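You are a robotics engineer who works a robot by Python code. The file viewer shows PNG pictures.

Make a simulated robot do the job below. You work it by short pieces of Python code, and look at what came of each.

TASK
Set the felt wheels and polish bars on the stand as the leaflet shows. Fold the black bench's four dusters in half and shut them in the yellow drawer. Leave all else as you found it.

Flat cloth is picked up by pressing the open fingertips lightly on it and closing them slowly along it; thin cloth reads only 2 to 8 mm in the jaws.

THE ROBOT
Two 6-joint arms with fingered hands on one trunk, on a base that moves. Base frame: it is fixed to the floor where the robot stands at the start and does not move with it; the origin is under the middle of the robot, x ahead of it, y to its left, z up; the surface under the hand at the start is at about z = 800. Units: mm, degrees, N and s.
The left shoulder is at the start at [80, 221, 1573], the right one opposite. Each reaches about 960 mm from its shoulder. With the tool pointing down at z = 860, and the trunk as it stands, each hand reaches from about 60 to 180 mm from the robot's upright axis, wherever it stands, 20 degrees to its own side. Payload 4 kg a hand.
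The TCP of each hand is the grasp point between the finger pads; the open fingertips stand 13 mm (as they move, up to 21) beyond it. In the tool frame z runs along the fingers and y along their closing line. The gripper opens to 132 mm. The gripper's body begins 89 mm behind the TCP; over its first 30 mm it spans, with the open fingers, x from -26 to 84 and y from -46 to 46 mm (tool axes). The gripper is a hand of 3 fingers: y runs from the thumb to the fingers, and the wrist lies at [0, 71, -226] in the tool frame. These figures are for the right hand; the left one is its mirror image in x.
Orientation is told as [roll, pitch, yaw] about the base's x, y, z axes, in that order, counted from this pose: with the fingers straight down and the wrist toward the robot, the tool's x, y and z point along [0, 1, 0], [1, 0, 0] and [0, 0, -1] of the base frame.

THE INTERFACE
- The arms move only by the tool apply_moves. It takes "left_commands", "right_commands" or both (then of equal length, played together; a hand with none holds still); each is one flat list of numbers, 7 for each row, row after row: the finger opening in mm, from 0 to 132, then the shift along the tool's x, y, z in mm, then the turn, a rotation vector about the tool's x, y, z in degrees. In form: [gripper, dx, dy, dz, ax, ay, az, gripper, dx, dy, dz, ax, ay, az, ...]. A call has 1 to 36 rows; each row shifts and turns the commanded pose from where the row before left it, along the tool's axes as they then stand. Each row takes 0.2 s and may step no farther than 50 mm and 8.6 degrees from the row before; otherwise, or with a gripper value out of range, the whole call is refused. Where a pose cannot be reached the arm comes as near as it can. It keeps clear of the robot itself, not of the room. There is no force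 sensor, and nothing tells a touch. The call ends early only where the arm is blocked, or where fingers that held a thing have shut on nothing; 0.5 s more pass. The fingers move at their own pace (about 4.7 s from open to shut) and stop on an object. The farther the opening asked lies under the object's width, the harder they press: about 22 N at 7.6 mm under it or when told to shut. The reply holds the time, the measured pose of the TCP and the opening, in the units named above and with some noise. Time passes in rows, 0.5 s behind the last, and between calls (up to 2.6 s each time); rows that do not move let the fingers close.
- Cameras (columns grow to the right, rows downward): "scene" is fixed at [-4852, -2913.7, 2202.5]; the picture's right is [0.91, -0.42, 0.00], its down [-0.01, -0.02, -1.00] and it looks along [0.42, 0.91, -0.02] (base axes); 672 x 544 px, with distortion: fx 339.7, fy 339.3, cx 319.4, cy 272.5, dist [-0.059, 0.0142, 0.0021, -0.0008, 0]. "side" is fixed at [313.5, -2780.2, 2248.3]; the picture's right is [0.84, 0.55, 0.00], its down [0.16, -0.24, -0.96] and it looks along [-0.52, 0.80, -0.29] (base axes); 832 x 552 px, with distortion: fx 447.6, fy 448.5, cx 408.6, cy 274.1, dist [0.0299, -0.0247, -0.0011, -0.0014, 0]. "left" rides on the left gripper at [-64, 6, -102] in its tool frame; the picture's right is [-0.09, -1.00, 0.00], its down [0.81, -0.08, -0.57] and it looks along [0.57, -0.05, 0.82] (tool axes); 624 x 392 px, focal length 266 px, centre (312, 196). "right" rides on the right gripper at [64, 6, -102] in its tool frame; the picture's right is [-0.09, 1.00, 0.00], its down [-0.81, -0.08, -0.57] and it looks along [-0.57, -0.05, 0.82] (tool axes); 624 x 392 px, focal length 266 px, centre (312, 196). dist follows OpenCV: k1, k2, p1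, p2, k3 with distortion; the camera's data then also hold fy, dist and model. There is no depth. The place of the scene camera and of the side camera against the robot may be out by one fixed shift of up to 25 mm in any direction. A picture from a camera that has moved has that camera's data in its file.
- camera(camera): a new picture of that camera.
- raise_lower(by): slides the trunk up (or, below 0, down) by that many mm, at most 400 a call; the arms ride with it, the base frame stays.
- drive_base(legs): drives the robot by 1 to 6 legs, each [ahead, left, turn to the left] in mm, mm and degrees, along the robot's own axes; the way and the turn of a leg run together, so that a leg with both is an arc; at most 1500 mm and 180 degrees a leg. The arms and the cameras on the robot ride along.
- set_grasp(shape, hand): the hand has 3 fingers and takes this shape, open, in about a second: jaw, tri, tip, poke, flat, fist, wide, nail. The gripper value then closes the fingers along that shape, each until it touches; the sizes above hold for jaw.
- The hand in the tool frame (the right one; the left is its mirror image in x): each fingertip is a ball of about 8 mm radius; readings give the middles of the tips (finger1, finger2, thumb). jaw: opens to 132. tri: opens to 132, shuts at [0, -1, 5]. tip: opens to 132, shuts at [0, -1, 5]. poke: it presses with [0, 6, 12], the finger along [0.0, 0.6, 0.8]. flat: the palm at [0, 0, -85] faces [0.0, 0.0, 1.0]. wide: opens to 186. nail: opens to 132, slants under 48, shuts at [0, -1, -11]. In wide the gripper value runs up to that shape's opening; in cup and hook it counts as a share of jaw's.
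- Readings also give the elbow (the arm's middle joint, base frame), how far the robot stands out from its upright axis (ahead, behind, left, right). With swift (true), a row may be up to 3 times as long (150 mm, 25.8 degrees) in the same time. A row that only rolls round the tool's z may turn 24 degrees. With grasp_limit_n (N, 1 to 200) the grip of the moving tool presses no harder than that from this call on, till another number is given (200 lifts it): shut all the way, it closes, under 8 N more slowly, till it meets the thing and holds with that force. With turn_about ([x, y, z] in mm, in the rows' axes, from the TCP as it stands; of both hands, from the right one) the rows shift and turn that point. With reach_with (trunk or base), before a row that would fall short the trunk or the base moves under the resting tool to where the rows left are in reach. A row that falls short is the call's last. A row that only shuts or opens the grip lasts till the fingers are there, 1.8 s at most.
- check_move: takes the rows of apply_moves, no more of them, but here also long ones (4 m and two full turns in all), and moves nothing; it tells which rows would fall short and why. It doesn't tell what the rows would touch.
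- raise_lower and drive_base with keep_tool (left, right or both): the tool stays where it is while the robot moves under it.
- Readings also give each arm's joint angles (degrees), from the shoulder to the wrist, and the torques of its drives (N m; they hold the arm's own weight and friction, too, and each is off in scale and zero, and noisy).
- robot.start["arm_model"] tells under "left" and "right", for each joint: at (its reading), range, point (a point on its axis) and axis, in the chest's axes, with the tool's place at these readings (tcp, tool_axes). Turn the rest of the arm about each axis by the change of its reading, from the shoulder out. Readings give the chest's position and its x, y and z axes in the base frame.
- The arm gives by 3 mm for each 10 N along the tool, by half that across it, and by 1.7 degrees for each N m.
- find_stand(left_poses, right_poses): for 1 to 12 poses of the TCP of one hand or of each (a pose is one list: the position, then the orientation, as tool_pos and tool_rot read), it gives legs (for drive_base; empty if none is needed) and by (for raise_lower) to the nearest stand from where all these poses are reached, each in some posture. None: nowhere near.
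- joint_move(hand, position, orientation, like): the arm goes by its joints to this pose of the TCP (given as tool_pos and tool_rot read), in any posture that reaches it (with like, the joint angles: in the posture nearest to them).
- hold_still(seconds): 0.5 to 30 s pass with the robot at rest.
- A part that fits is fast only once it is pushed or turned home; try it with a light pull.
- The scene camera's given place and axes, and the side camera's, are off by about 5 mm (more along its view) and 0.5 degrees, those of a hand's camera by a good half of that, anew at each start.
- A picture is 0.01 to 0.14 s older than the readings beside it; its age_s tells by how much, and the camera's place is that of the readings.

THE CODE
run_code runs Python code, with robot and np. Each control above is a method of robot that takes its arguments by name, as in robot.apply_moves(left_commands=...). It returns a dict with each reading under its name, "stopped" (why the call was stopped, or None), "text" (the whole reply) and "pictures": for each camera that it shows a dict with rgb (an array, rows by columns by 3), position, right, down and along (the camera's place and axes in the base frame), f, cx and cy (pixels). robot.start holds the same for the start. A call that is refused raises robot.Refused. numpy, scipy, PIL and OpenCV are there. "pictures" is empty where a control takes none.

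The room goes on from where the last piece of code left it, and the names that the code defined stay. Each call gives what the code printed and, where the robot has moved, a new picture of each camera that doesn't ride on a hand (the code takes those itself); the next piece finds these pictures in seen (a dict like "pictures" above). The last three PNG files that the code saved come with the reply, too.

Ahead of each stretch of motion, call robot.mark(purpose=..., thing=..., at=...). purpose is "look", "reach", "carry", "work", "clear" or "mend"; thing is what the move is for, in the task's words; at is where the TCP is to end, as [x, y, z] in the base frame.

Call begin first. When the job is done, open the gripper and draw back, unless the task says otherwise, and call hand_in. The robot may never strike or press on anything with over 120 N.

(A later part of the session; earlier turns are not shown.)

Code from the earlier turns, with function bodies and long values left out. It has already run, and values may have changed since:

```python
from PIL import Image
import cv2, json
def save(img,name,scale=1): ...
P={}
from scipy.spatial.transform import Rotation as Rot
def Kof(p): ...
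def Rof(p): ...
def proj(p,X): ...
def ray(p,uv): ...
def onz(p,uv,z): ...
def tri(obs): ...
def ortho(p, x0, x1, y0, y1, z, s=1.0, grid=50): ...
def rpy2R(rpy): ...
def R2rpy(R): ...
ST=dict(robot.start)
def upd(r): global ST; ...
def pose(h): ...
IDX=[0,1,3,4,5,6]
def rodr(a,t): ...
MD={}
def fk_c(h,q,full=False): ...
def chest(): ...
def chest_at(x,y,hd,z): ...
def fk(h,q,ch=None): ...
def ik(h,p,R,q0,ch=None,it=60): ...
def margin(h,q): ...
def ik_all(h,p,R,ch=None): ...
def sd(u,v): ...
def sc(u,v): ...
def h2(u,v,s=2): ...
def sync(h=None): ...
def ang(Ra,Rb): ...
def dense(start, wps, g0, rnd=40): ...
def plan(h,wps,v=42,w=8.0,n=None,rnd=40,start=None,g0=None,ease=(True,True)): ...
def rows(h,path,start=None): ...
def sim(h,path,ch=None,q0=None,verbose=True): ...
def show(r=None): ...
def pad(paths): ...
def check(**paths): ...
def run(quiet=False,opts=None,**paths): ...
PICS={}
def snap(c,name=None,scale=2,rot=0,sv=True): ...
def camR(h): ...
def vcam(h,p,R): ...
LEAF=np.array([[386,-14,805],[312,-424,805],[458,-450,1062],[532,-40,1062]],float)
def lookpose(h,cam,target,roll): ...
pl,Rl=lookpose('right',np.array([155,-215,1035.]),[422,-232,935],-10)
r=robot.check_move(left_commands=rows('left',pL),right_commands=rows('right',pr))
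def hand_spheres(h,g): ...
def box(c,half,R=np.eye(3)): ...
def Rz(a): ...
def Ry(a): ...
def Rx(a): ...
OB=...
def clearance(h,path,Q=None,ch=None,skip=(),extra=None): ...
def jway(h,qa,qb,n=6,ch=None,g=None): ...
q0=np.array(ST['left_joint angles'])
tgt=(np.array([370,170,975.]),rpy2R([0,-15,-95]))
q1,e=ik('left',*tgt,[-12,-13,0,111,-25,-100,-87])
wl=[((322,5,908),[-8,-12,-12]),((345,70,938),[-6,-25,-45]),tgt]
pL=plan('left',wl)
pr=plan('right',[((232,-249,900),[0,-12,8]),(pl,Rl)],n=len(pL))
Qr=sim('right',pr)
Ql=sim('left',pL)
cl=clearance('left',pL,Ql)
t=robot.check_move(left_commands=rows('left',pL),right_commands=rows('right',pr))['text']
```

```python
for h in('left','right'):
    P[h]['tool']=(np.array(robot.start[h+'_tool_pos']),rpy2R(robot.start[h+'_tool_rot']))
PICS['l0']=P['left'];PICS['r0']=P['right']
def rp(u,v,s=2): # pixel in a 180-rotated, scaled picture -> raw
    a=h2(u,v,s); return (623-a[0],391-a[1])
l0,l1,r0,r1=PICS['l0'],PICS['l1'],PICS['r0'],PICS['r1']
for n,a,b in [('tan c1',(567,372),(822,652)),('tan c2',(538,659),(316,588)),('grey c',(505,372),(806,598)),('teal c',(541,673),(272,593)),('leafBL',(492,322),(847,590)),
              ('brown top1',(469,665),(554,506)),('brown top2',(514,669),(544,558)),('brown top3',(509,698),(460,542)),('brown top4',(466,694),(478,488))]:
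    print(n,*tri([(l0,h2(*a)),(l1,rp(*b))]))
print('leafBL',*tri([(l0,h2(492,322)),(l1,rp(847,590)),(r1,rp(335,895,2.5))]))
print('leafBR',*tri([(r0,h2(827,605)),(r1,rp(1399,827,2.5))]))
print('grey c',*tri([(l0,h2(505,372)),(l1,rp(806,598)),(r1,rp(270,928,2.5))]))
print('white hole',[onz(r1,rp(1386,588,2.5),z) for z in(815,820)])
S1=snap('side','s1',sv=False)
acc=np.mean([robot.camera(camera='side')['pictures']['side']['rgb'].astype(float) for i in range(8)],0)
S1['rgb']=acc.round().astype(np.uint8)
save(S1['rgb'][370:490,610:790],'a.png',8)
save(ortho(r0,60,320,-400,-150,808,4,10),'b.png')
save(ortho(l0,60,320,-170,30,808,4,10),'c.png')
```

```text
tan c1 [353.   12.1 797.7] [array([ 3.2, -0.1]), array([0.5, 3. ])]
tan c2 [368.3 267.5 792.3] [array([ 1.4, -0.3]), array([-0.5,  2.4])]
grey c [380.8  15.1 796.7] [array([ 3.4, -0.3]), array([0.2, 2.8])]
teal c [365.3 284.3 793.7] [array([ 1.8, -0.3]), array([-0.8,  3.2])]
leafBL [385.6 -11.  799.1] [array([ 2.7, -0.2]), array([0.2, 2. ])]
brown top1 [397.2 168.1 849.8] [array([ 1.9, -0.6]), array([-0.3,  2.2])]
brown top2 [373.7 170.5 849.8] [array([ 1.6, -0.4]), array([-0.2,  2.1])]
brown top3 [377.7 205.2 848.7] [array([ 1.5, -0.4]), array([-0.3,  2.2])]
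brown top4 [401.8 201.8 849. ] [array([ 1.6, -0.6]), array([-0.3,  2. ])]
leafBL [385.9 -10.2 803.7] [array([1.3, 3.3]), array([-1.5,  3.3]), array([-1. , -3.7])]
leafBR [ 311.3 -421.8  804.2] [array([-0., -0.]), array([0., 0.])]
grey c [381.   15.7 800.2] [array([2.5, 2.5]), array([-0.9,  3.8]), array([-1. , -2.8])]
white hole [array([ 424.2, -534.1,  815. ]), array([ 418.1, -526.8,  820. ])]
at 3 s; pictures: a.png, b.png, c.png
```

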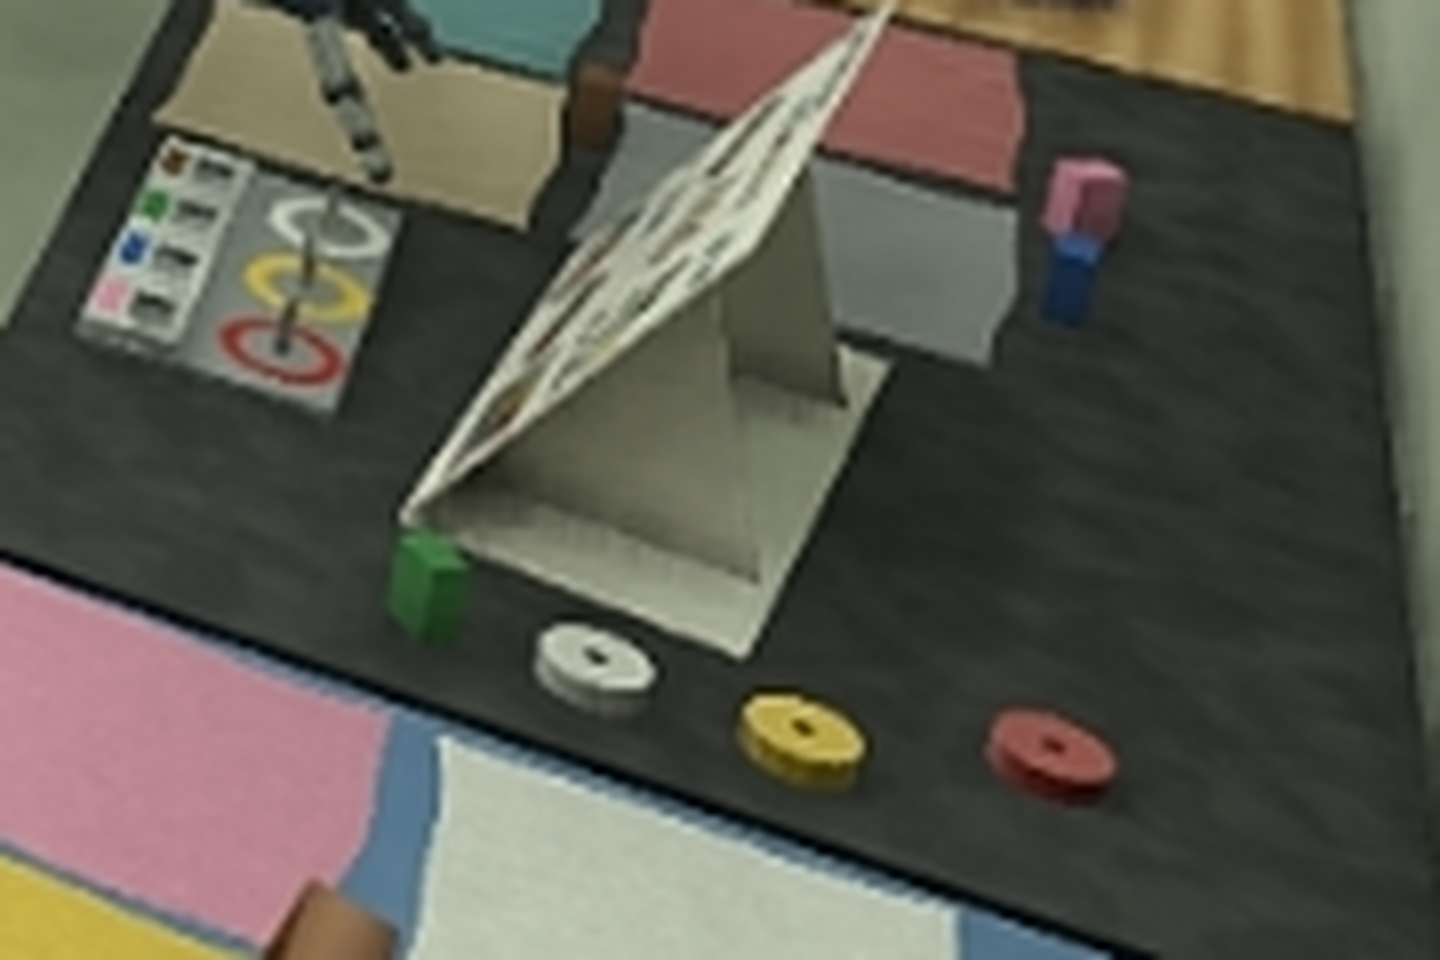

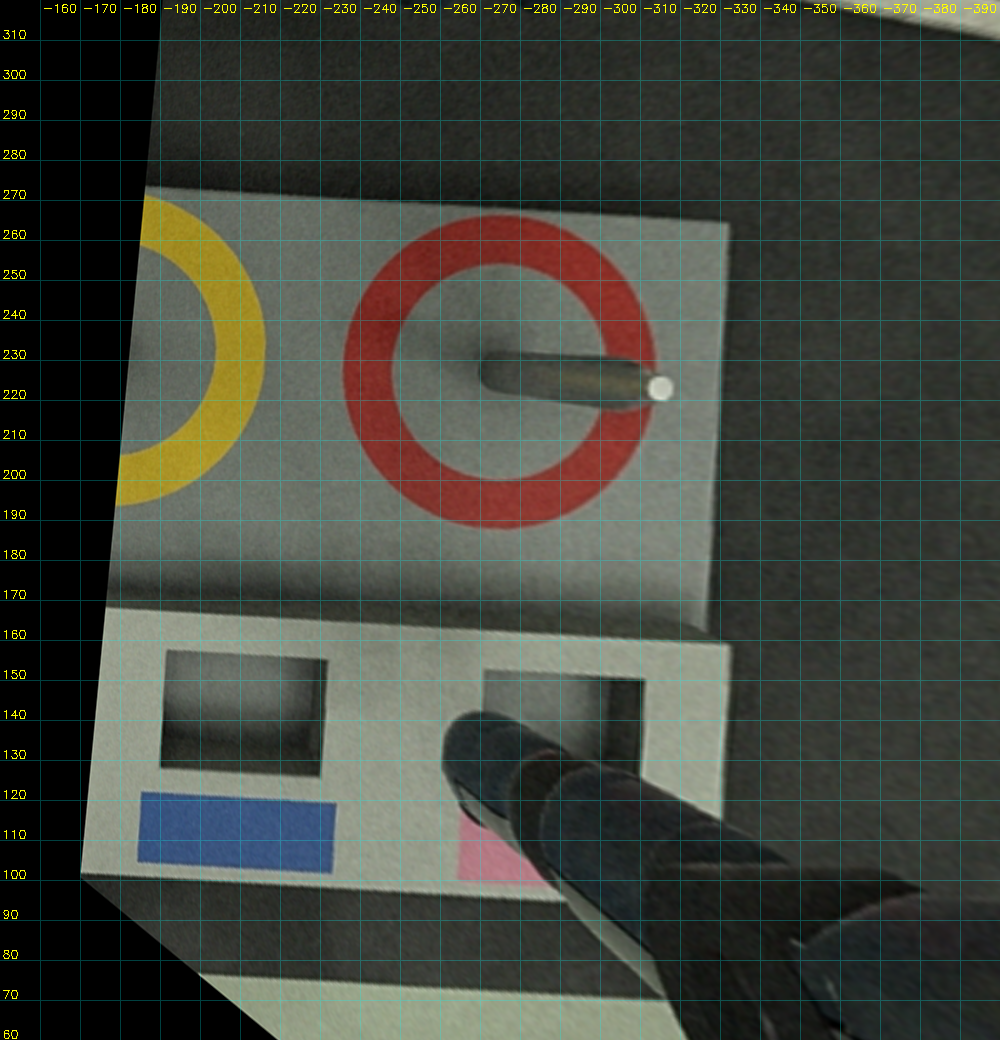

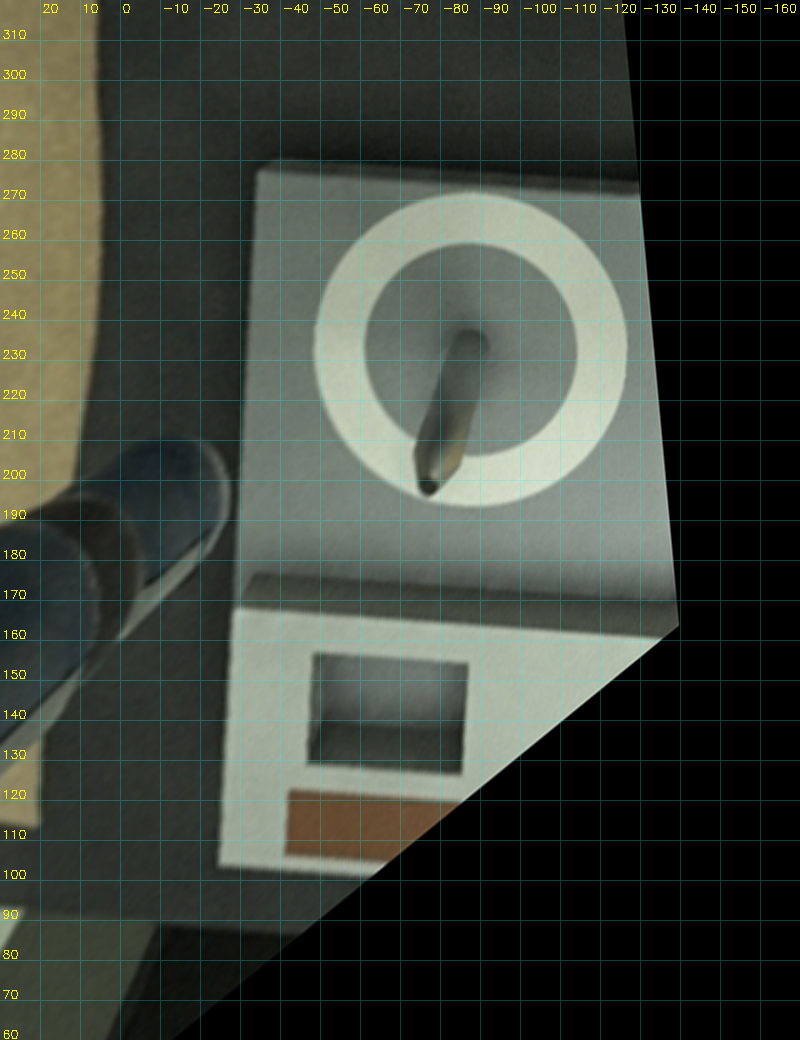

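```python
def s8(u,v): return (610+(u+0.5)/8-0.5,370+(v+0.5)/8-0.5)
for n,uv,z in [('white',(597,657),816),('yellow',(803,728),816),('red',(1053,746),816),('green top',(430,550),851),('leafBR',(405,517),803),('redpeg',(283,348),808),('tan c1',(526,229),799),('blue top',(1080,247),851),('pink top',(1092,170),851)]:
    print(n,onz(S1,s8(*uv),z))
print('pink',onz(l1,rp(513,113),851),'blue',onz(l1,rp(680,168),851))
print('leafTL',tri([(S1,s8(893,3)),(l1,rp(1248,20))]))
print([robot.camera(camera='right')['pictures']['right']['position'] for i in range(5)])
def evalpose(h,p,yaw,ch,g=80,seed=None):
    R=rpy2R([0,0,yaw]); best=None
    c,Cc=ch; sh=c+Cc@MD[h]['pt'][1]; wr=np.array(p)+R@np.array([0,71,-226.])
    az=np.degrees(np.arctan2(wr[1]-sh[1],wr[0]-sh[0])); sg=1 if h=='left' else -1
    rel=(yaw-az+180)%360-180
    q,e=ik(h,p,R,[np.clip(sg*az,-100,100),0,0,90,-30*np.sign(rel)*(-sg)*1.0,-70,np.clip(sg*rel,-160,160)],ch)
    if e>1: return None
    cl=clearance(h,[(np.array(p,float),R,g)],[q],ch,skip=[k for k in OB if k not in('leaf','easel')])
    return q,margin(h,q),min([v[0] for v in cl.values()]+[60]),np.linalg.norm((wr-sh)[:2])
T={'red':((655,-485,825),'right'),'yel':((530,-545,825),'right'),'wht':((423,-532,825),'right'),'pegR':((229,-273,890),'right'),'pegW':((236,-87,890),'right')}
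for bx,by,dz in[(0,0,-120),(0,0,-170),(0,-220,-100),(0,-220,-150)]:
    ch=chest_at(bx,by,0,1573+dz); print('--',bx,by,dz)
    for n,(p,h) in T.items():
        o=[]
        for yaw in(45,90,120,150,180,-135,-90):
            r=evalpose(h,p,yaw,ch)
            o.append('%d:'%yaw+('-' if r is None else 'm%d c%d r%d'%r[1:]))
        print(n,' | '.join(o))
```

```text
white [ 423.8 -542.3  816. ]
yellow [ 527.6 -548.6  816. ]
red [ 649.2 -488.4  816. ]
green top [ 330.7 -539.7  851. ]
leafBR [ 314.9 -434.2  803. ]
redpeg [ 227.2 -280.9  808. ]
tan c1 [355.7  -3.8 799. ]
blue top [678.5  80.8 851. ]
pink top [690.7 207.7 851. ]
pink [689.5 222.6 851. ] blue [673.3  94.7 851. ]
leafTL (array([ 532.9,  -46.1, 1051.9]), [array([-0.5,  0.5]), array([-2.4,  6. ])])
[array([ 155.5, -214.5, 1036. ]), array([ 155.5, -214.5, 1036. ]), array([ 155.5, -214.5, 1036. ]), array([ 155.5, -214.5, 1036. ]), array([ 155.5, -214.5, 1036. ])]
-- 0 0 -120
red 45:- | 90:- | 120:m34 c-10 r578 | 150:m1 c-18 r564 | 180:m33 c-16 r571 | -135:- | -90:-
yel 45:m25 c-17 r572 | 90:m48 c-24 r518 | 120:m27 c-37 r492 | 150:m0 c-7 r486 | 180:m42 c24 r500 | -135:m33 c45 r549 | -90:-
wht 45:m19 c-25 r473 | 90:m46 c-33 r420 | 120:m18 c0 r398 | 150:m10 c33 r396 | 180:m47 c48 r415 | -135:m22 c56 r467 | -90:m1 c46 r515
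pegR 45:- | 90:m16 c60 r151 | 120:m14 c60 r115 | 150:m12 c60 r91 | 180:m12 c60 r95 | -135:m15 c60 r144 | -90:-
pegW 45:- | 90:- | 120:- | 150:m18 c60 r193 | 180:m17 c60 r158 | -135:m1 c60 r135 | -90:m17 c60 r169
-- 0 0 -170
red 45:- | 90:m35 c-20 r608 | 120:m41 c-33 r578 | 150:m0 c-24 r564 | 180:m27 c-25 r571 | -135:m32 c-22 r613 | -90:-
yel 45:m17 c-27 r572 | 90:m40 c-24 r518 | 120:m24 c-39 r492 | 150:m0 c-9 r486 | 180:m37 c23 r500 | -135:m26 c40 r549 | -90:m7 c30 r600
wht 45:m12 c-25 r473 | 90:m39 c-33 r420 | 120:m15 c0 r398 | 150:m8 c33 r396 | 180:m42 c48 r415 | -135:m15 c56 r467 | -90:-
pegR 45:- | 90:m8 c60 r151 | 120:m5 c60 r115 | 150:m4 c60 r91 | 180:m4 c60 r95 | -135:m7 c60 r144 | -90:-
pegW 45:- | 90:- | 120:- | 150:m12 c60 r193 | 180:m8 c60 r158 | -135:m0 c60 r135 | -90:m9 c60 r169
-- 0 -220 -100
red 45:- | 90:m24 c17 r577 | 120:m45 c-17 r541 | 150:m32 c-23 r515 | 180:- | -135:m47 c16 r535 | -90:-
yel 45:m8 c-11 r505 | 90:m31 c-20 r453 | 120:m49 c-12 r418 | 150:m18 c0 r396 | 180:m12 c35 r395 | -135:m42 c60 r430 | -90:m16 c60 r484
wht 45:m2 c-25 r397 | 90:m28 c-33 r345 | 120:m48 c0 r310 | 150:m16 c33 r288 | 180:m16 c48 r288 | -135:m38 c56 r327 | -90:m10 c46 r381
pegR 45:- | 90:- | 120:- | 150:m16 c60 r221 | 180:m22 c60 r184 | -135:- | -90:m22 c60 r178
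pegW 45:- | 90:- | 120:- | 150:m7 c60 r400 | 180:m26 c60 r363 | -135:m20 c60 r321 | -90:m24 c60 r322
-- 0 -220 -150
red 45:- | 90:m29 c-24 r577 | 120:m44 c-35 r541 | 150:m27 c-24 r515 | 180:- | -135:m48 c11 r535 | -90:m25 c20 r588
yel 45:m0 c-10 r505 | 90:m24 c-17 r453 | 120:m42 c-13 r418 | 150:m15 c0 r396 | 180:m10 c35 r395 | -135:m35 c60 r430 | -90:m9 c60 r484
wht 45:- | 90:m21 c-33 r345 | 120:m39 c0 r310 | 150:m13 c33 r288 | 180:m13 c48 r288 | -135:m31 c56 r327 | -90:m3 c46 r381
pegR 45:- | 90:- | 120:- | 150:m9 c60 r221 | 180:m14 c60 r184 | -135:- | -90:m13 c60 r178
pegW 45:- | 90:- | 120:- | 150:m1 c60 r400 | 180:m19 c60 r363 | -135:m17 c60 r321 | -90:m21 c60 r322
at 3 s; pictures: none, as the robot has not moved
```

```python
def draw(p,polys,crop=None,scale=4,rot=0,col=(255,0,255),pts=None):
    im=p['rgb']; x0,y0,x1,y1=crop or (0,0,im.shape[1],im.shape[0])
    im=np.array(Image.fromarray(im[y0:y1,x0:x1]).resize((int((x1-x0)*scale),int((y1-y0)*scale)),Image.BICUBIC))
    for pl_ in polys:
        uv=proj(p,np.array(pl_,float))
        if (uv<-5000).any(): continue
        uv=((uv-[x0,y0]+0.5)*scale-0.5)
        if len(uv)==1: cv2.circle(im,tuple(np.round(uv[0]).astype(int)),3,col,1)
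        else: cv2.polylines(im,[np.round(uv*16).astype(np.int32)],False,col,1,cv2.LINE_AA,4)
    return np.rot90(im,rot).copy()
def rect(x0,x1,y0,y1,z): return [(x0,y0,z),(x1,y0,z),(x1,y1,z),(x0,y1,z),(x0,y0,z)]
im=draw(S1,[rect(-290,290,-250,250,0),rect(-290,290,-250,250,250),rect(-200,-50,-100,100,800),rect(-200,-50,-100,100,1250),rect(-200,-50,-100,100,300)],(530,180,720,530),3.5)
save(im,'a.png')
C1=snap('scene','c1',sv=False); C1['rgb']=np.mean([robot.camera(camera='scene')['pictures']['scene']['rgb'].astype(float) for i in range(8)],0).round().astype(np.uint8)
save(draw(C1,[rect(-290,290,-250,250,0),rect(-200,-50,-100,100,800),[(50,-620,800),(50,-620,0)],[(110,510,800),(110,510,0)],[(50,-620,800),(110,510,800)]],(495,280,625,450),7),'b.png')
```

```text
at 3 s; pictures: a.png, b.png
```

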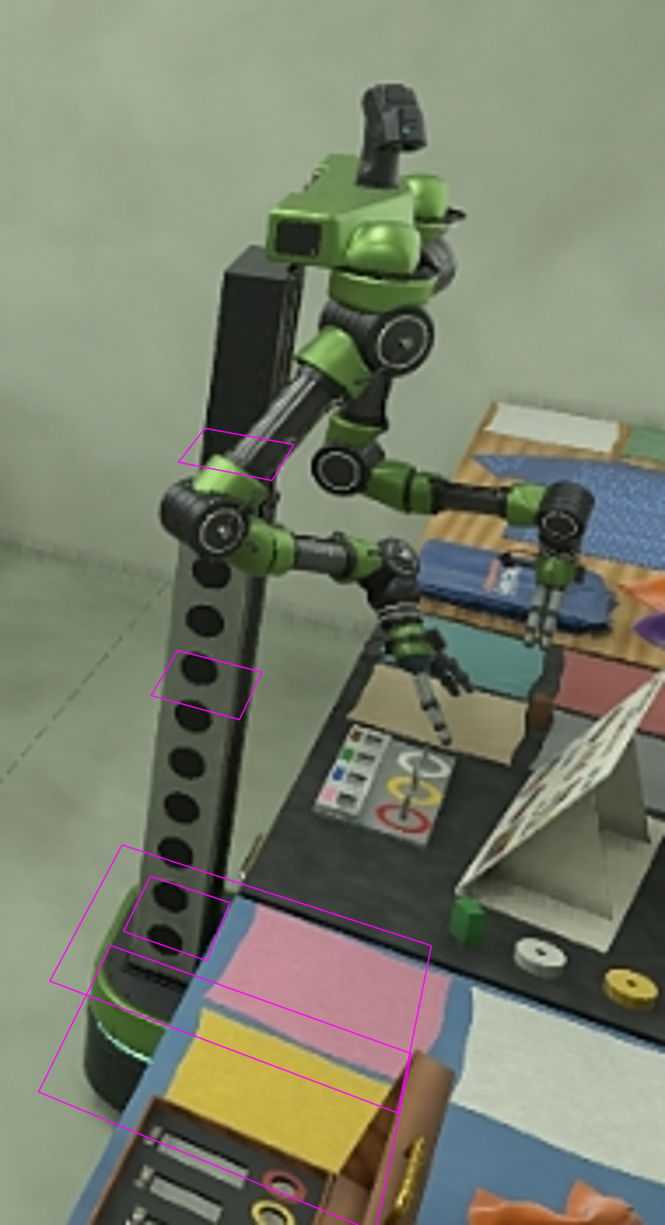

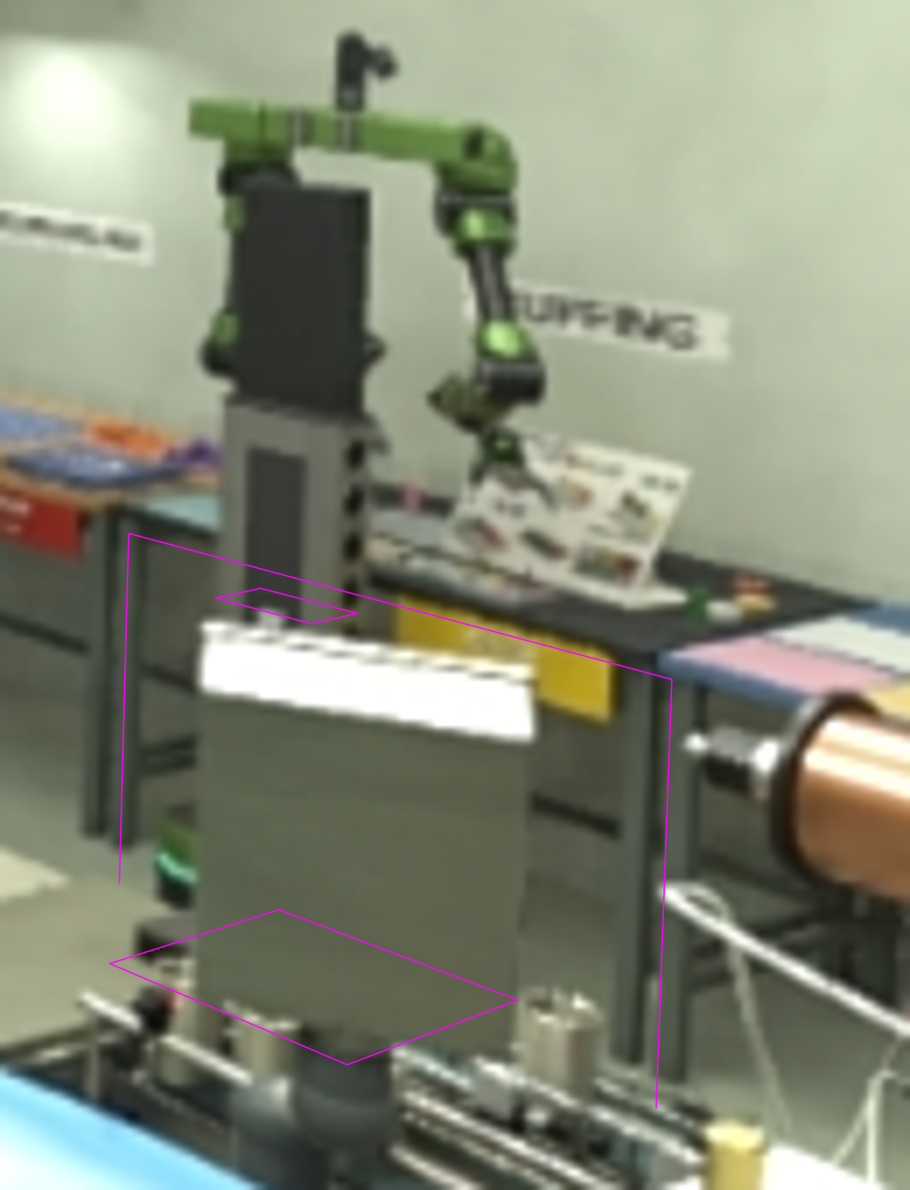

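```python
robot.mark(purpose='reach',thing='red felt wheel',at=[650,-482,822])
r=upd(robot.drive_base(legs=[[-10,-200,0]],keep_tool='left')); print(r['text']); sync(); show()
OB['leaf']=box((422,-235,930),(3,212,148),Rz(-10.2)@Ry(30))
OB['green']=box((331,-531,825),(19,19,27))
snap('right','r2',2,2); snap('left','l2',2,2)
```

```text
clock: 8.1
left_tool_pos: [368.5, 170.6, 974.7]
left_tool_rot: [0.0, -15.1, -94.9]
left_opening: 132.0
left_shape: jaw
left_fingertips: [[-11.8, 74.6, 5.8], [11.6, 73.7, 4.2], [-0.3, -74.9, 4.3]]
left_joint angles: [25.3, -8.0, 0.0, 106.8, -21.4, -86.0, -121.0]
left_joint torques: [0.29, 6.71, 0.42, 6.32, -0.27, 0.08, 0.01]
left_elbow: [56.0, 14.0, 1196.0]
right_tool_pos: [254.7, -420.6, 988.0]
right_tool_rot: [-34.9, -6.5, 87.4]
right_opening: 132.0
right_shape: jaw
right_fingertips: [[11.4, 74.3, 5.9], [-11.4, 74.3, 5.3], [-0.1, -74.4, 3.7]]
right_joint angles: [-43.6, -46.6, 0.0, 124.7, -45.2, -87.7, -23.1]
right_joint torques: [0.1, -6.33, 0.11, 6.16, -0.57, -0.11, 0.1]
right_elbow: [-109.0, -591.0, 1288.0]
trunk travel left (down, up): [-825.0, 15.0]
robot x, y, heading: [-7.7, -199.7, 0.1]
stands out: [430.0, 290.0, 460.0, 470.0]
chest position: [-10.0, -200.2, 1572.7]
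chest axes: [[1.0, 0.0001, -0.0003], [-0.0001, 1.0, -0.0001], [0.0003, 0.0001, 1.0]]
left [368.5, 170.6, 974.7] [0.0, -15.1, -94.9] open 132.0 cmd err [0. 0. 0.] 0.0 q [  25.3   -8.   106.8  -21.4  -86.  -121. ]
right [254.7, -420.6, 988.0] [-34.9, -6.5, 87.4] open 132.0 cmd err [0. 0. 0.] 0.0 q [-43.6 -46.6 124.7 -45.2 -87.7 -23.1]
t 8.1 base [-7.7, -199.7, 0.1] chest [-10.0, -200.2, 1572.7] stopped None
at 8 s; pictures: scene, side, r2.png, l2.png
```

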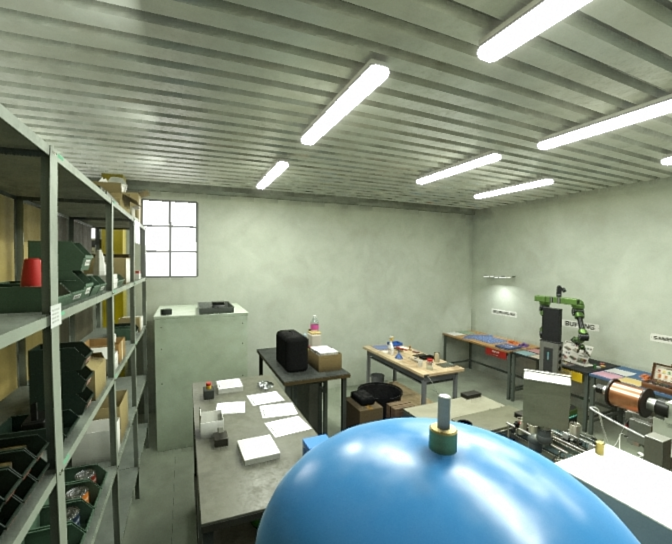

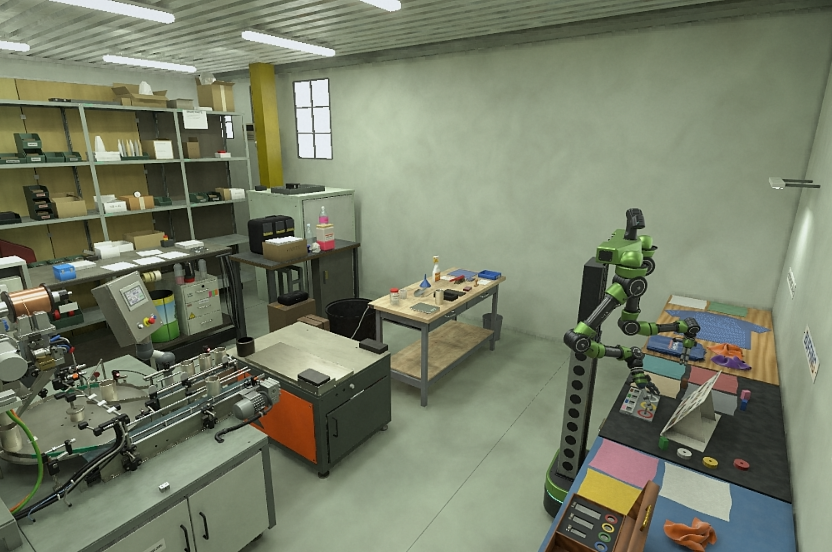

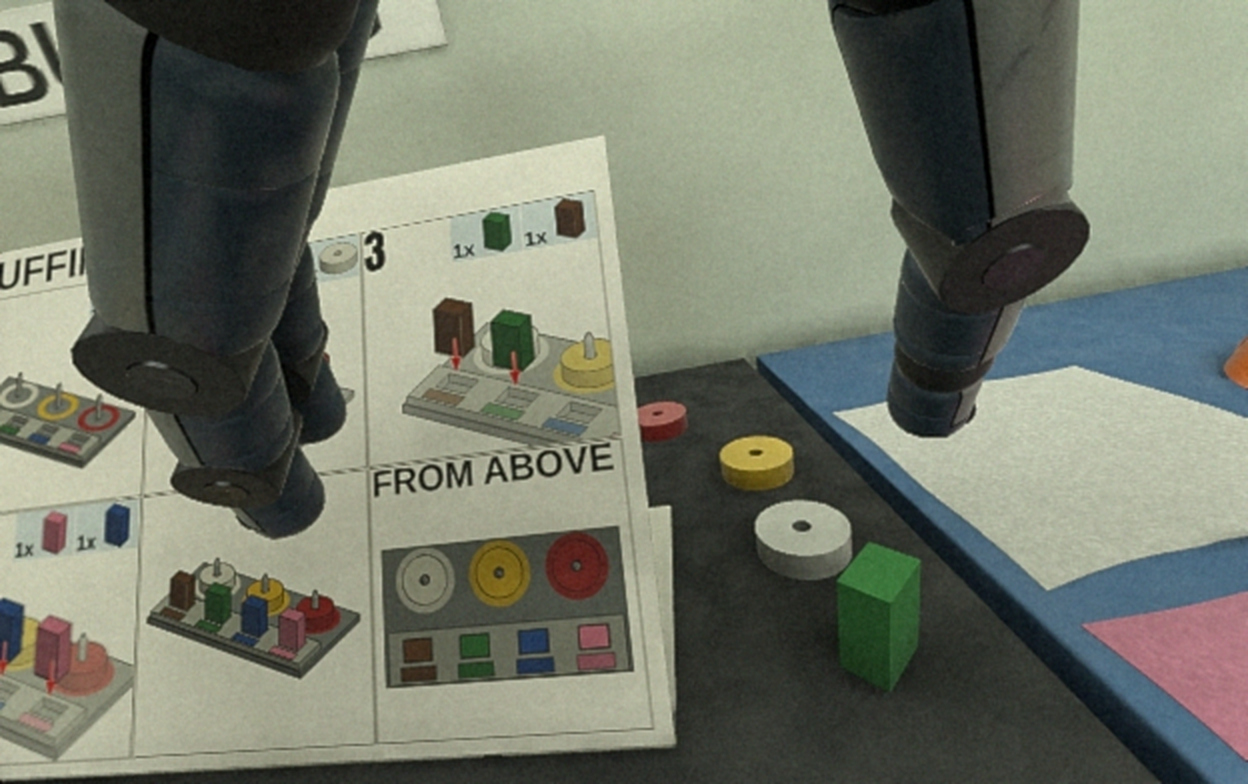

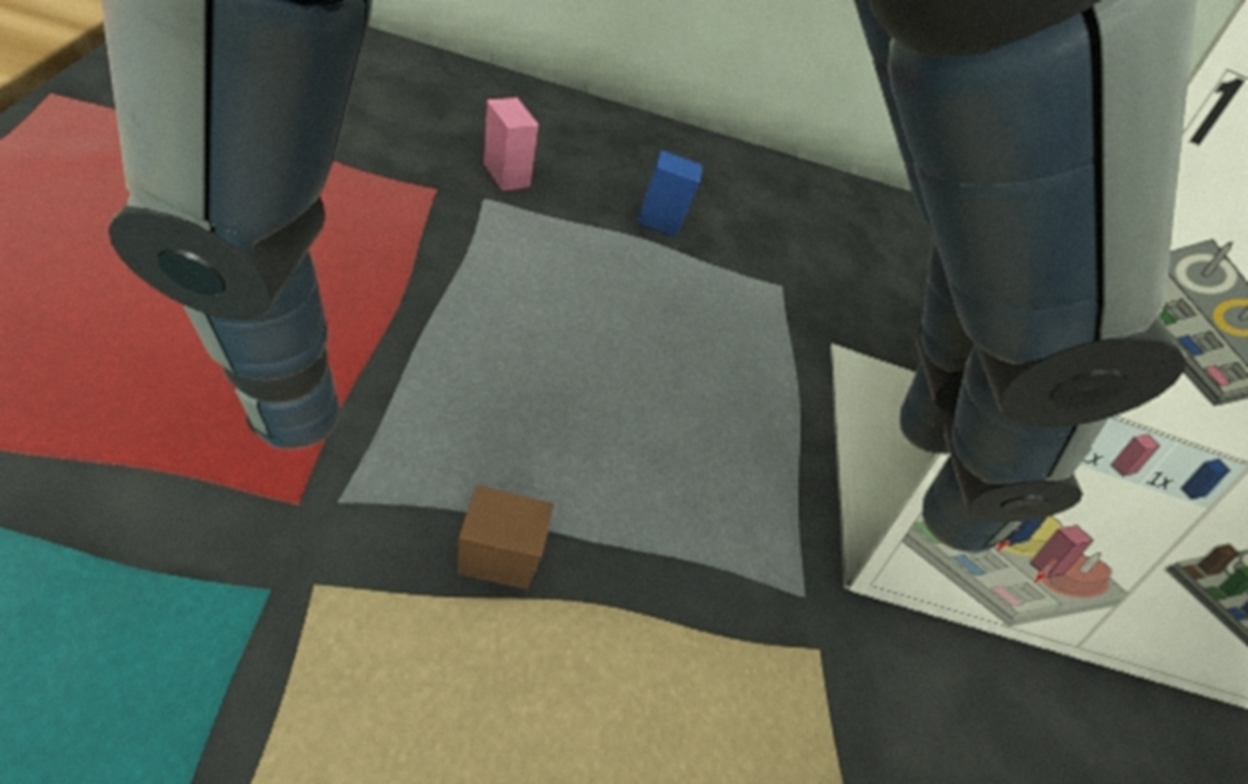

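```python
r2=PICS['r2']
for n,uv in [('red',(657,413)),('yel',(756,452)),('wht',(802,526))]: print(n,onz(r2,rp(*uv),817))
print('green',[onz(r2,rp(*uv),853) for uv in[(870,542),(921,558),(891,601),(838,582)]])
print('leafTR',tri([(r2,rp(605,135)),(S1,s8(750,252))]), 'BR',tri([(r2,rp(676,745)),(r1,rp(1399,827,2.5)),(r0,h2(827,605))]))
q0=np.array(ST['right_joint angles']); tgt=(np.array([650,-486,990.]),rpy2R([0,0,-128]))
q1,e=ik('right',*tgt,[15,20,0,70,35,-75,100]); print(q1,e)
wl=jway('right',q0,q1,6)+[tgt]
for w in wl: print(w[0],R2rpy(w[1]))
pr=plan('right',wl);Q=sim('right',pr);print(clearance('right',pr,Q))
```

```text
red [ 648.6 -476.4  817. ]
yel [ 527.7 -538.2  817. ]
wht [ 422.6 -530.2  817. ]
green [array([ 353.6, -536. ,  853. ]), array([ 335.8, -550.7,  853. ]), array([ 315.5, -523.2,  853. ]), array([ 332.7, -508.2,  853. ])]
leafTR (array([ 460.5, -451. , 1061. ]), [array([-2.7, -4. ]), array([ 0.1, -1. ])]) BR (array([ 310.5, -420.3,  805.3]), [array([-0.1,  0.3]), array([ 0.5, -0.2]), array([-0.3,  0.2])])
[ 12.7  28.1   0.   60.7  37.4 -73.1 109.2] 0.00015940641586451374
[ 316.4 -382.7  947.7] [-35.2 -27.3  59.5]
[ 391.8 -374.   923. ] [-23.2 -42.6  21.7]
[ 465.9 -389.3  910.5] [ -1.1 -44.9 -26.3]
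[ 532.2 -417.5  912.1] [ 12.7 -33.4 -68.1]
[ 592.2 -449.7  935.2] [ 11.9 -16.2 -99.8]
[ 650. -486.  990.] [   0.    0. -128.]
right rows 28 err 0.0 margin 21.0 jump 5.3 q [ 12.7  28.1  60.7  37.4 -73.1 109.2]
{'easel': (-42, 15, 17), 'leaf': (-38, 17, 26), 'table': (48, 13, 14)}
at 8 s; pictures: none, as the robot has not moved
```

```python
OB['green']=box((334.5,-529.5,826),(12,17,27),Rz(-38))
OB['wR']=box((649,-477,808),(28,28,9));OB['wY']=box((528,-538,808),(28,28,9));OB['wW']=box((423,-530,808),(28,28,9))
tgt=(np.array([650,-482,985.]),rpy2R([0,0,-128]))
wl=[((310,-500,955),[-35,-27,50],125),((390,-580,935),[-20,-36,0],115),((480,-600,930),[0,-32,-50],105),((570,-570,950),[6,-16,-95],95),tgt+(88,)]
pr=plan('right',wl,v=46,w=8.4);Q=sim('right',pr);cl=clearance('right',pr,Q);print(cl)
print(np.array(Q)[::3][:,IDX])
t=robot.check_move(right_commands=rows('right',pr))['text'];print(t)
if 'fall short' not in t and min(v[0] for v in cl.values())>20:
    run(right=pr); print(ST['right_fingertips']); snap('right','r3',2,0)
```

```text
right rows 27 err 0.0 margin 17.9 jump 11.7 q [ 12.3  28.1  59.9  37.5 -72.2 109. ]
{'leaf': (24, 13, 24), 'green': (41, 10, 14)}
[[-36.5 -46.2 124.  -44.9 -83.7 -24.3]
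 [ -5.8 -41.6 119.8 -37.4 -70.7 -27.4]
 [  9.3 -32.9 114.6 -27.7 -74.1 -22.9]
 [ 15.7 -21.5 107.5 -19.5 -84.6 -10.4]
 [ 18.1  -9.7  98.6  -9.3 -93.4   7.8]
 [ 19.    1.4  88.5   2.8 -97.   29.3]
 [ 18.3  11.2  78.6  14.8 -95.6  52.8]
 [ 17.2  19.6  69.1  25.4 -89.2  75.6]
 [ 14.   25.8  62.5  34.4 -78.7  98.3]]
every row is in reach
right fingertips at the last pose, as now bent (base frame): [[614.0, -548.0, 980.0], [595.0, -533.0, 980.0], [696.0, -423.0, 981.0]]
left [369.3, 170.5, 974.6] [0.0, -15.1, -94.8] open 132.0 cmd err [ 0.8 -0.1 -0.1] 0.1 q [  25.4   -8.2  107.1  -21.4  -85.9 -121.1]
right [649.4, -482.7, 984.8] [-0.3, 0.0, -128.0] open 88.8 cmd err [-0.6 -0.7 -0.2] 0.3 q [ 12.5  27.4  61.4  37.5 -73.  109.4]
t 15.0 base [-7.6, -199.6, 0.1] chest [-7.0, -200.4, 1572.7] stopped None
[[12.2, 52.4, 5.0], [-12.0, 52.0, 5.1], [0.5, -52.7, 4.0]]
at 15 s; pictures: scene, side, r3.png
```

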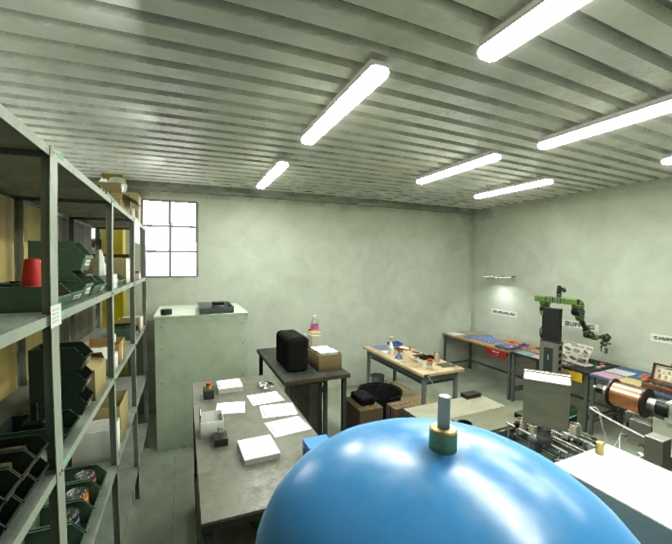

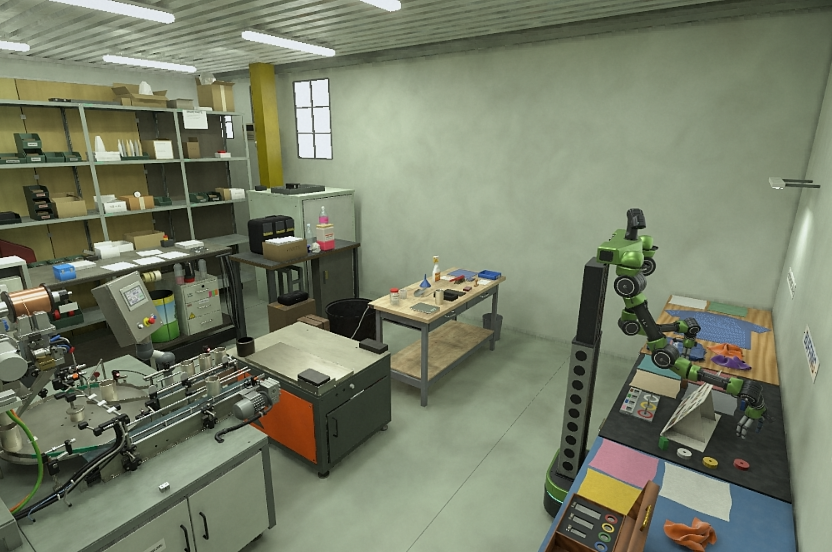

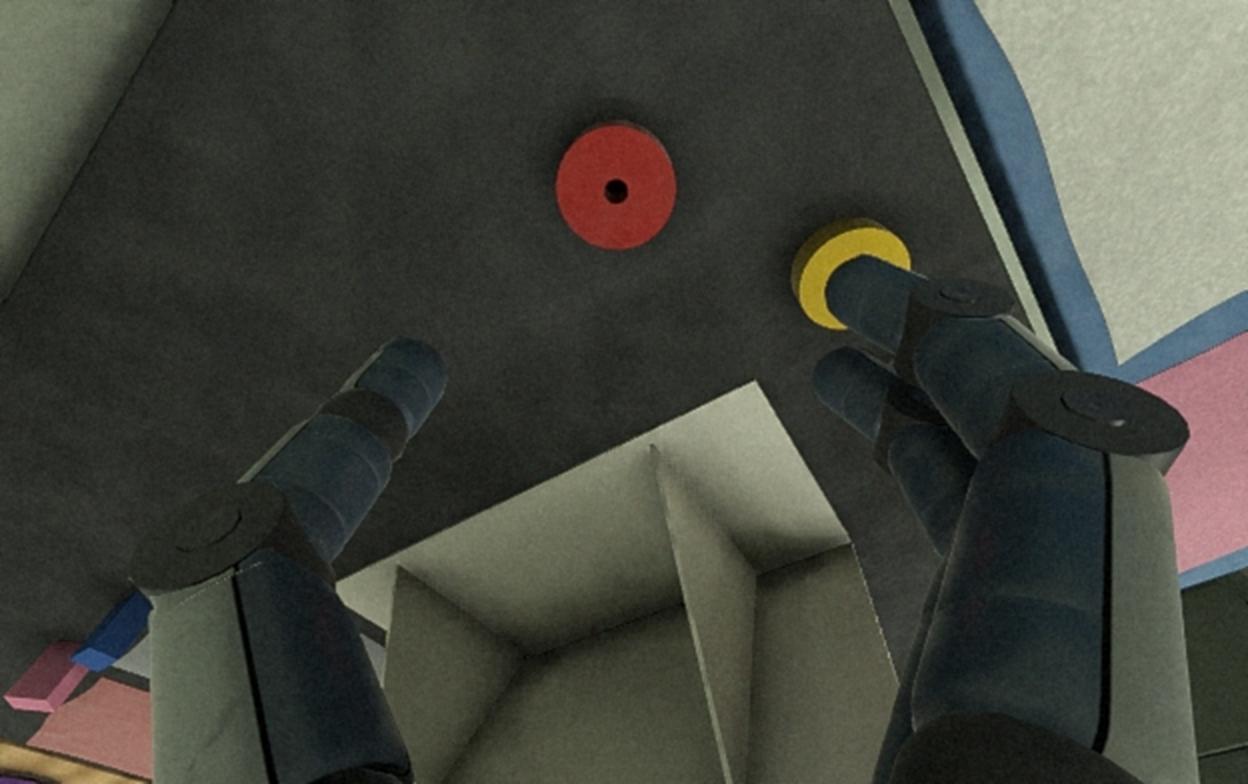

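```python
r3=PICS['r3']
print(tri([(r3,h2(616,191)),(r2,rp(657,413))]))
OB['leaf']=box((423,-234,931),(3,212,150),Rz(-10.2)@Ry(30))
c,Cc=chest()
for dz in(-70,-90,-110,-130,-160):
    ch=(c+[0,0,dz],Cc); o=[]
    for yaw in(-140,-128,-115,-100,-90):
        R=rpy2R([0,0,yaw]);p=np.array([649,-478,815.]); q,e=ik('right',p,R,ST['right_joint angles'],ch)
        o.append('%d: e%.0f el%.0f c%s'%(yaw,e,q[3],clearance('right',[(p,R,80)],[q],ch).get('leaf')))
    print(dz,' | '.join(o))
acc=snap('side','s2',sv=False)
pts=fk('right',ST['right_joint angles'])[2]; print(pts)
save(draw(acc,[pts],(600,260,800,480),5),'a.png')
```

```text
(array([ 648.9, -475.9,  817. ]), [array([ 0.5, -0.4]), array([0.3, 0. ])])
-70 -140: e0 el36 c(16, 0, 32) | -128: e0 el26 c(27, 0, 32) | -115: e7 el17 c(42, 0, 32) | -100: e22 el25 c(42, 0, 32) | -90: e30 el27 c(43, 0, 32)
-90 -140: e0 el44 c(7, 0, 32) | -128: e0 el38 c(13, 0, 32) | -115: e0 el28 c(27, 0, 32) | -100: e10 el2 cNone | -90: e18 el28 c(35, 0, 32)
-110 -140: e0 el51 c(3, 0, 32) | -128: e0 el46 c(5, 0, 32) | -115: e0 el38 c(13, 0, 32) | -100: e0 el24 c(33, 0, 32) | -90: e66 el13 c(52, 0, 32)
-130 -140: e0 el56 c(0, 0, 32) | -128: e0 el52 c(2, 0, 32) | -115: e0 el46 c(7, 0, 32) | -100: e0 el36 c(18, 0, 32) | -90: e0 el26 c(28, 0, 31)
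-160 -140: e0 el63 c(-3, 0, 32) | -128: e0 el59 c(1, 0, 32) | -115: e0 el54 c(4, 0, 32) | -100: e0 el47 c(9, 0, 32) | -90: e0 el40 c(8, 0, 31)
[[  71.4 -420.2 1676.5]
 [  71.2 -420.2 1572.9]
 [ 272.3 -465.  1257.2]
 [ 378.3 -488.5 1216.9]
 [ 605.4 -538.9 1211.8]
 [ 633.  -503.3 1158.2]]
at 15 s; pictures: a.png
```

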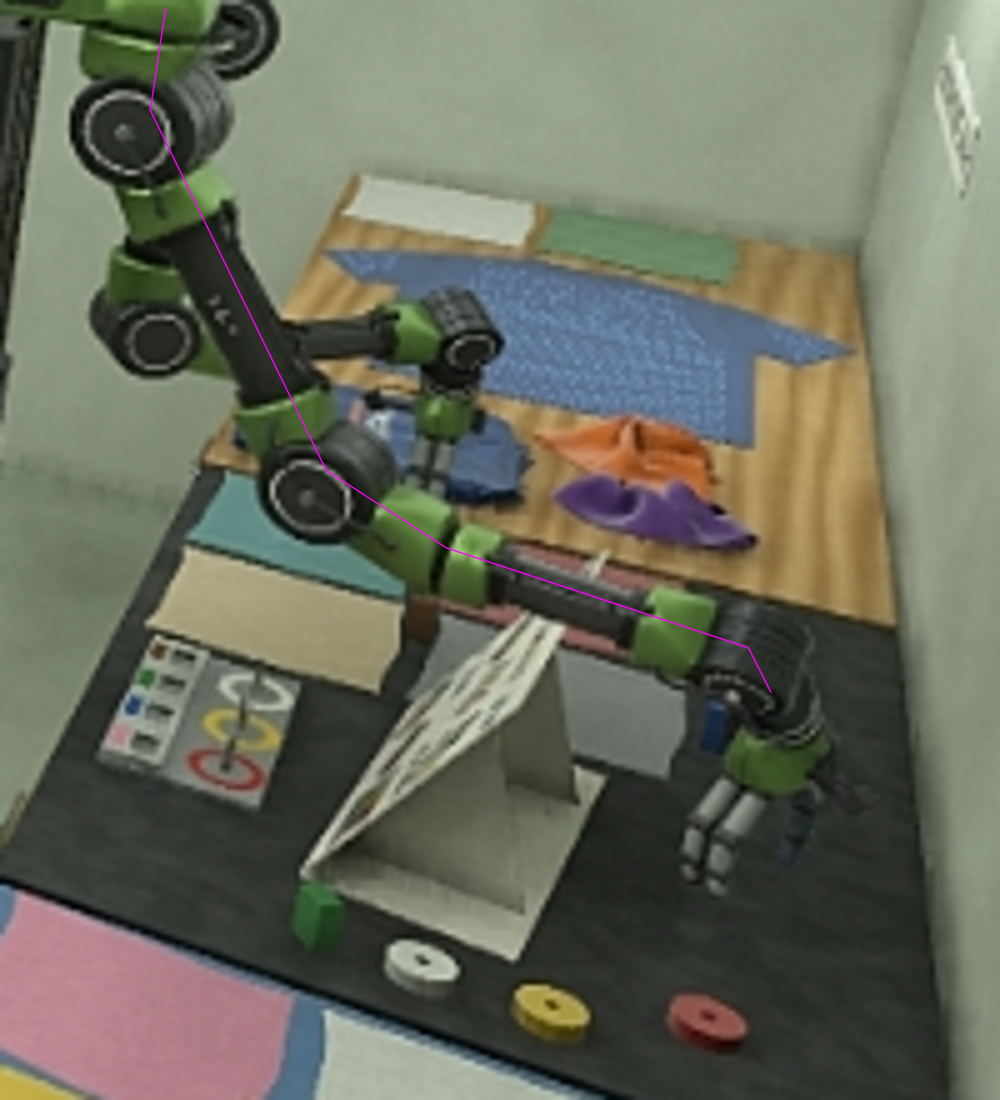

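```python
r=upd(robot.raise_lower(by=-85,keep_tool='left')); sync(); show()
def snapavg(c,name,n=4,scale=2,rot=0,sv=True):
    p=robot.camera(camera=c)['pictures'][c]
    a=[p['rgb'].astype(float)]+[robot.camera(camera=c)['pictures'][c]['rgb'].astype(float) for i in range(n-1)]
    p['rgb']=np.mean(a,0).round().astype(np.uint8)
    if c in('left','right'): p['tool']=pose(c); p['hand']=c; p['tips']=np.array(ST[c+'_fingertips'])
    PICS[name]=p
    if sv: save(np.rot90(p['rgb'],rot).copy(),name+'.png',scale)
    return p
r4=snapavg('right','r4')
for k in PICS:
    if k[0]=='r': PICS[k]['hand']='right'
    if k[0]=='l': PICS[k]['hand']='left'
```

```text
left [369.2, 171.1, 975.1] [0.0, -15.1, -94.8] open 132.0 cmd err [0. 0. 0.] 0.0 q [  25.5   -6.   119.4  -21.6  -99.4 -126.5]
right [649.7, -482.2, 900.7] [-0.3, 0.0, -128.0] open 88.8 cmd err [0. 0. 0.] 0.0 q [ 12.4  27.4  61.4  37.5 -73.1 109.5]
t 16.9 base [-7.6, -199.6, 0.1] chest [-7.0, -200.3, 1487.9] stopped None
at 17 s; pictures: scene, side, r4.png
```

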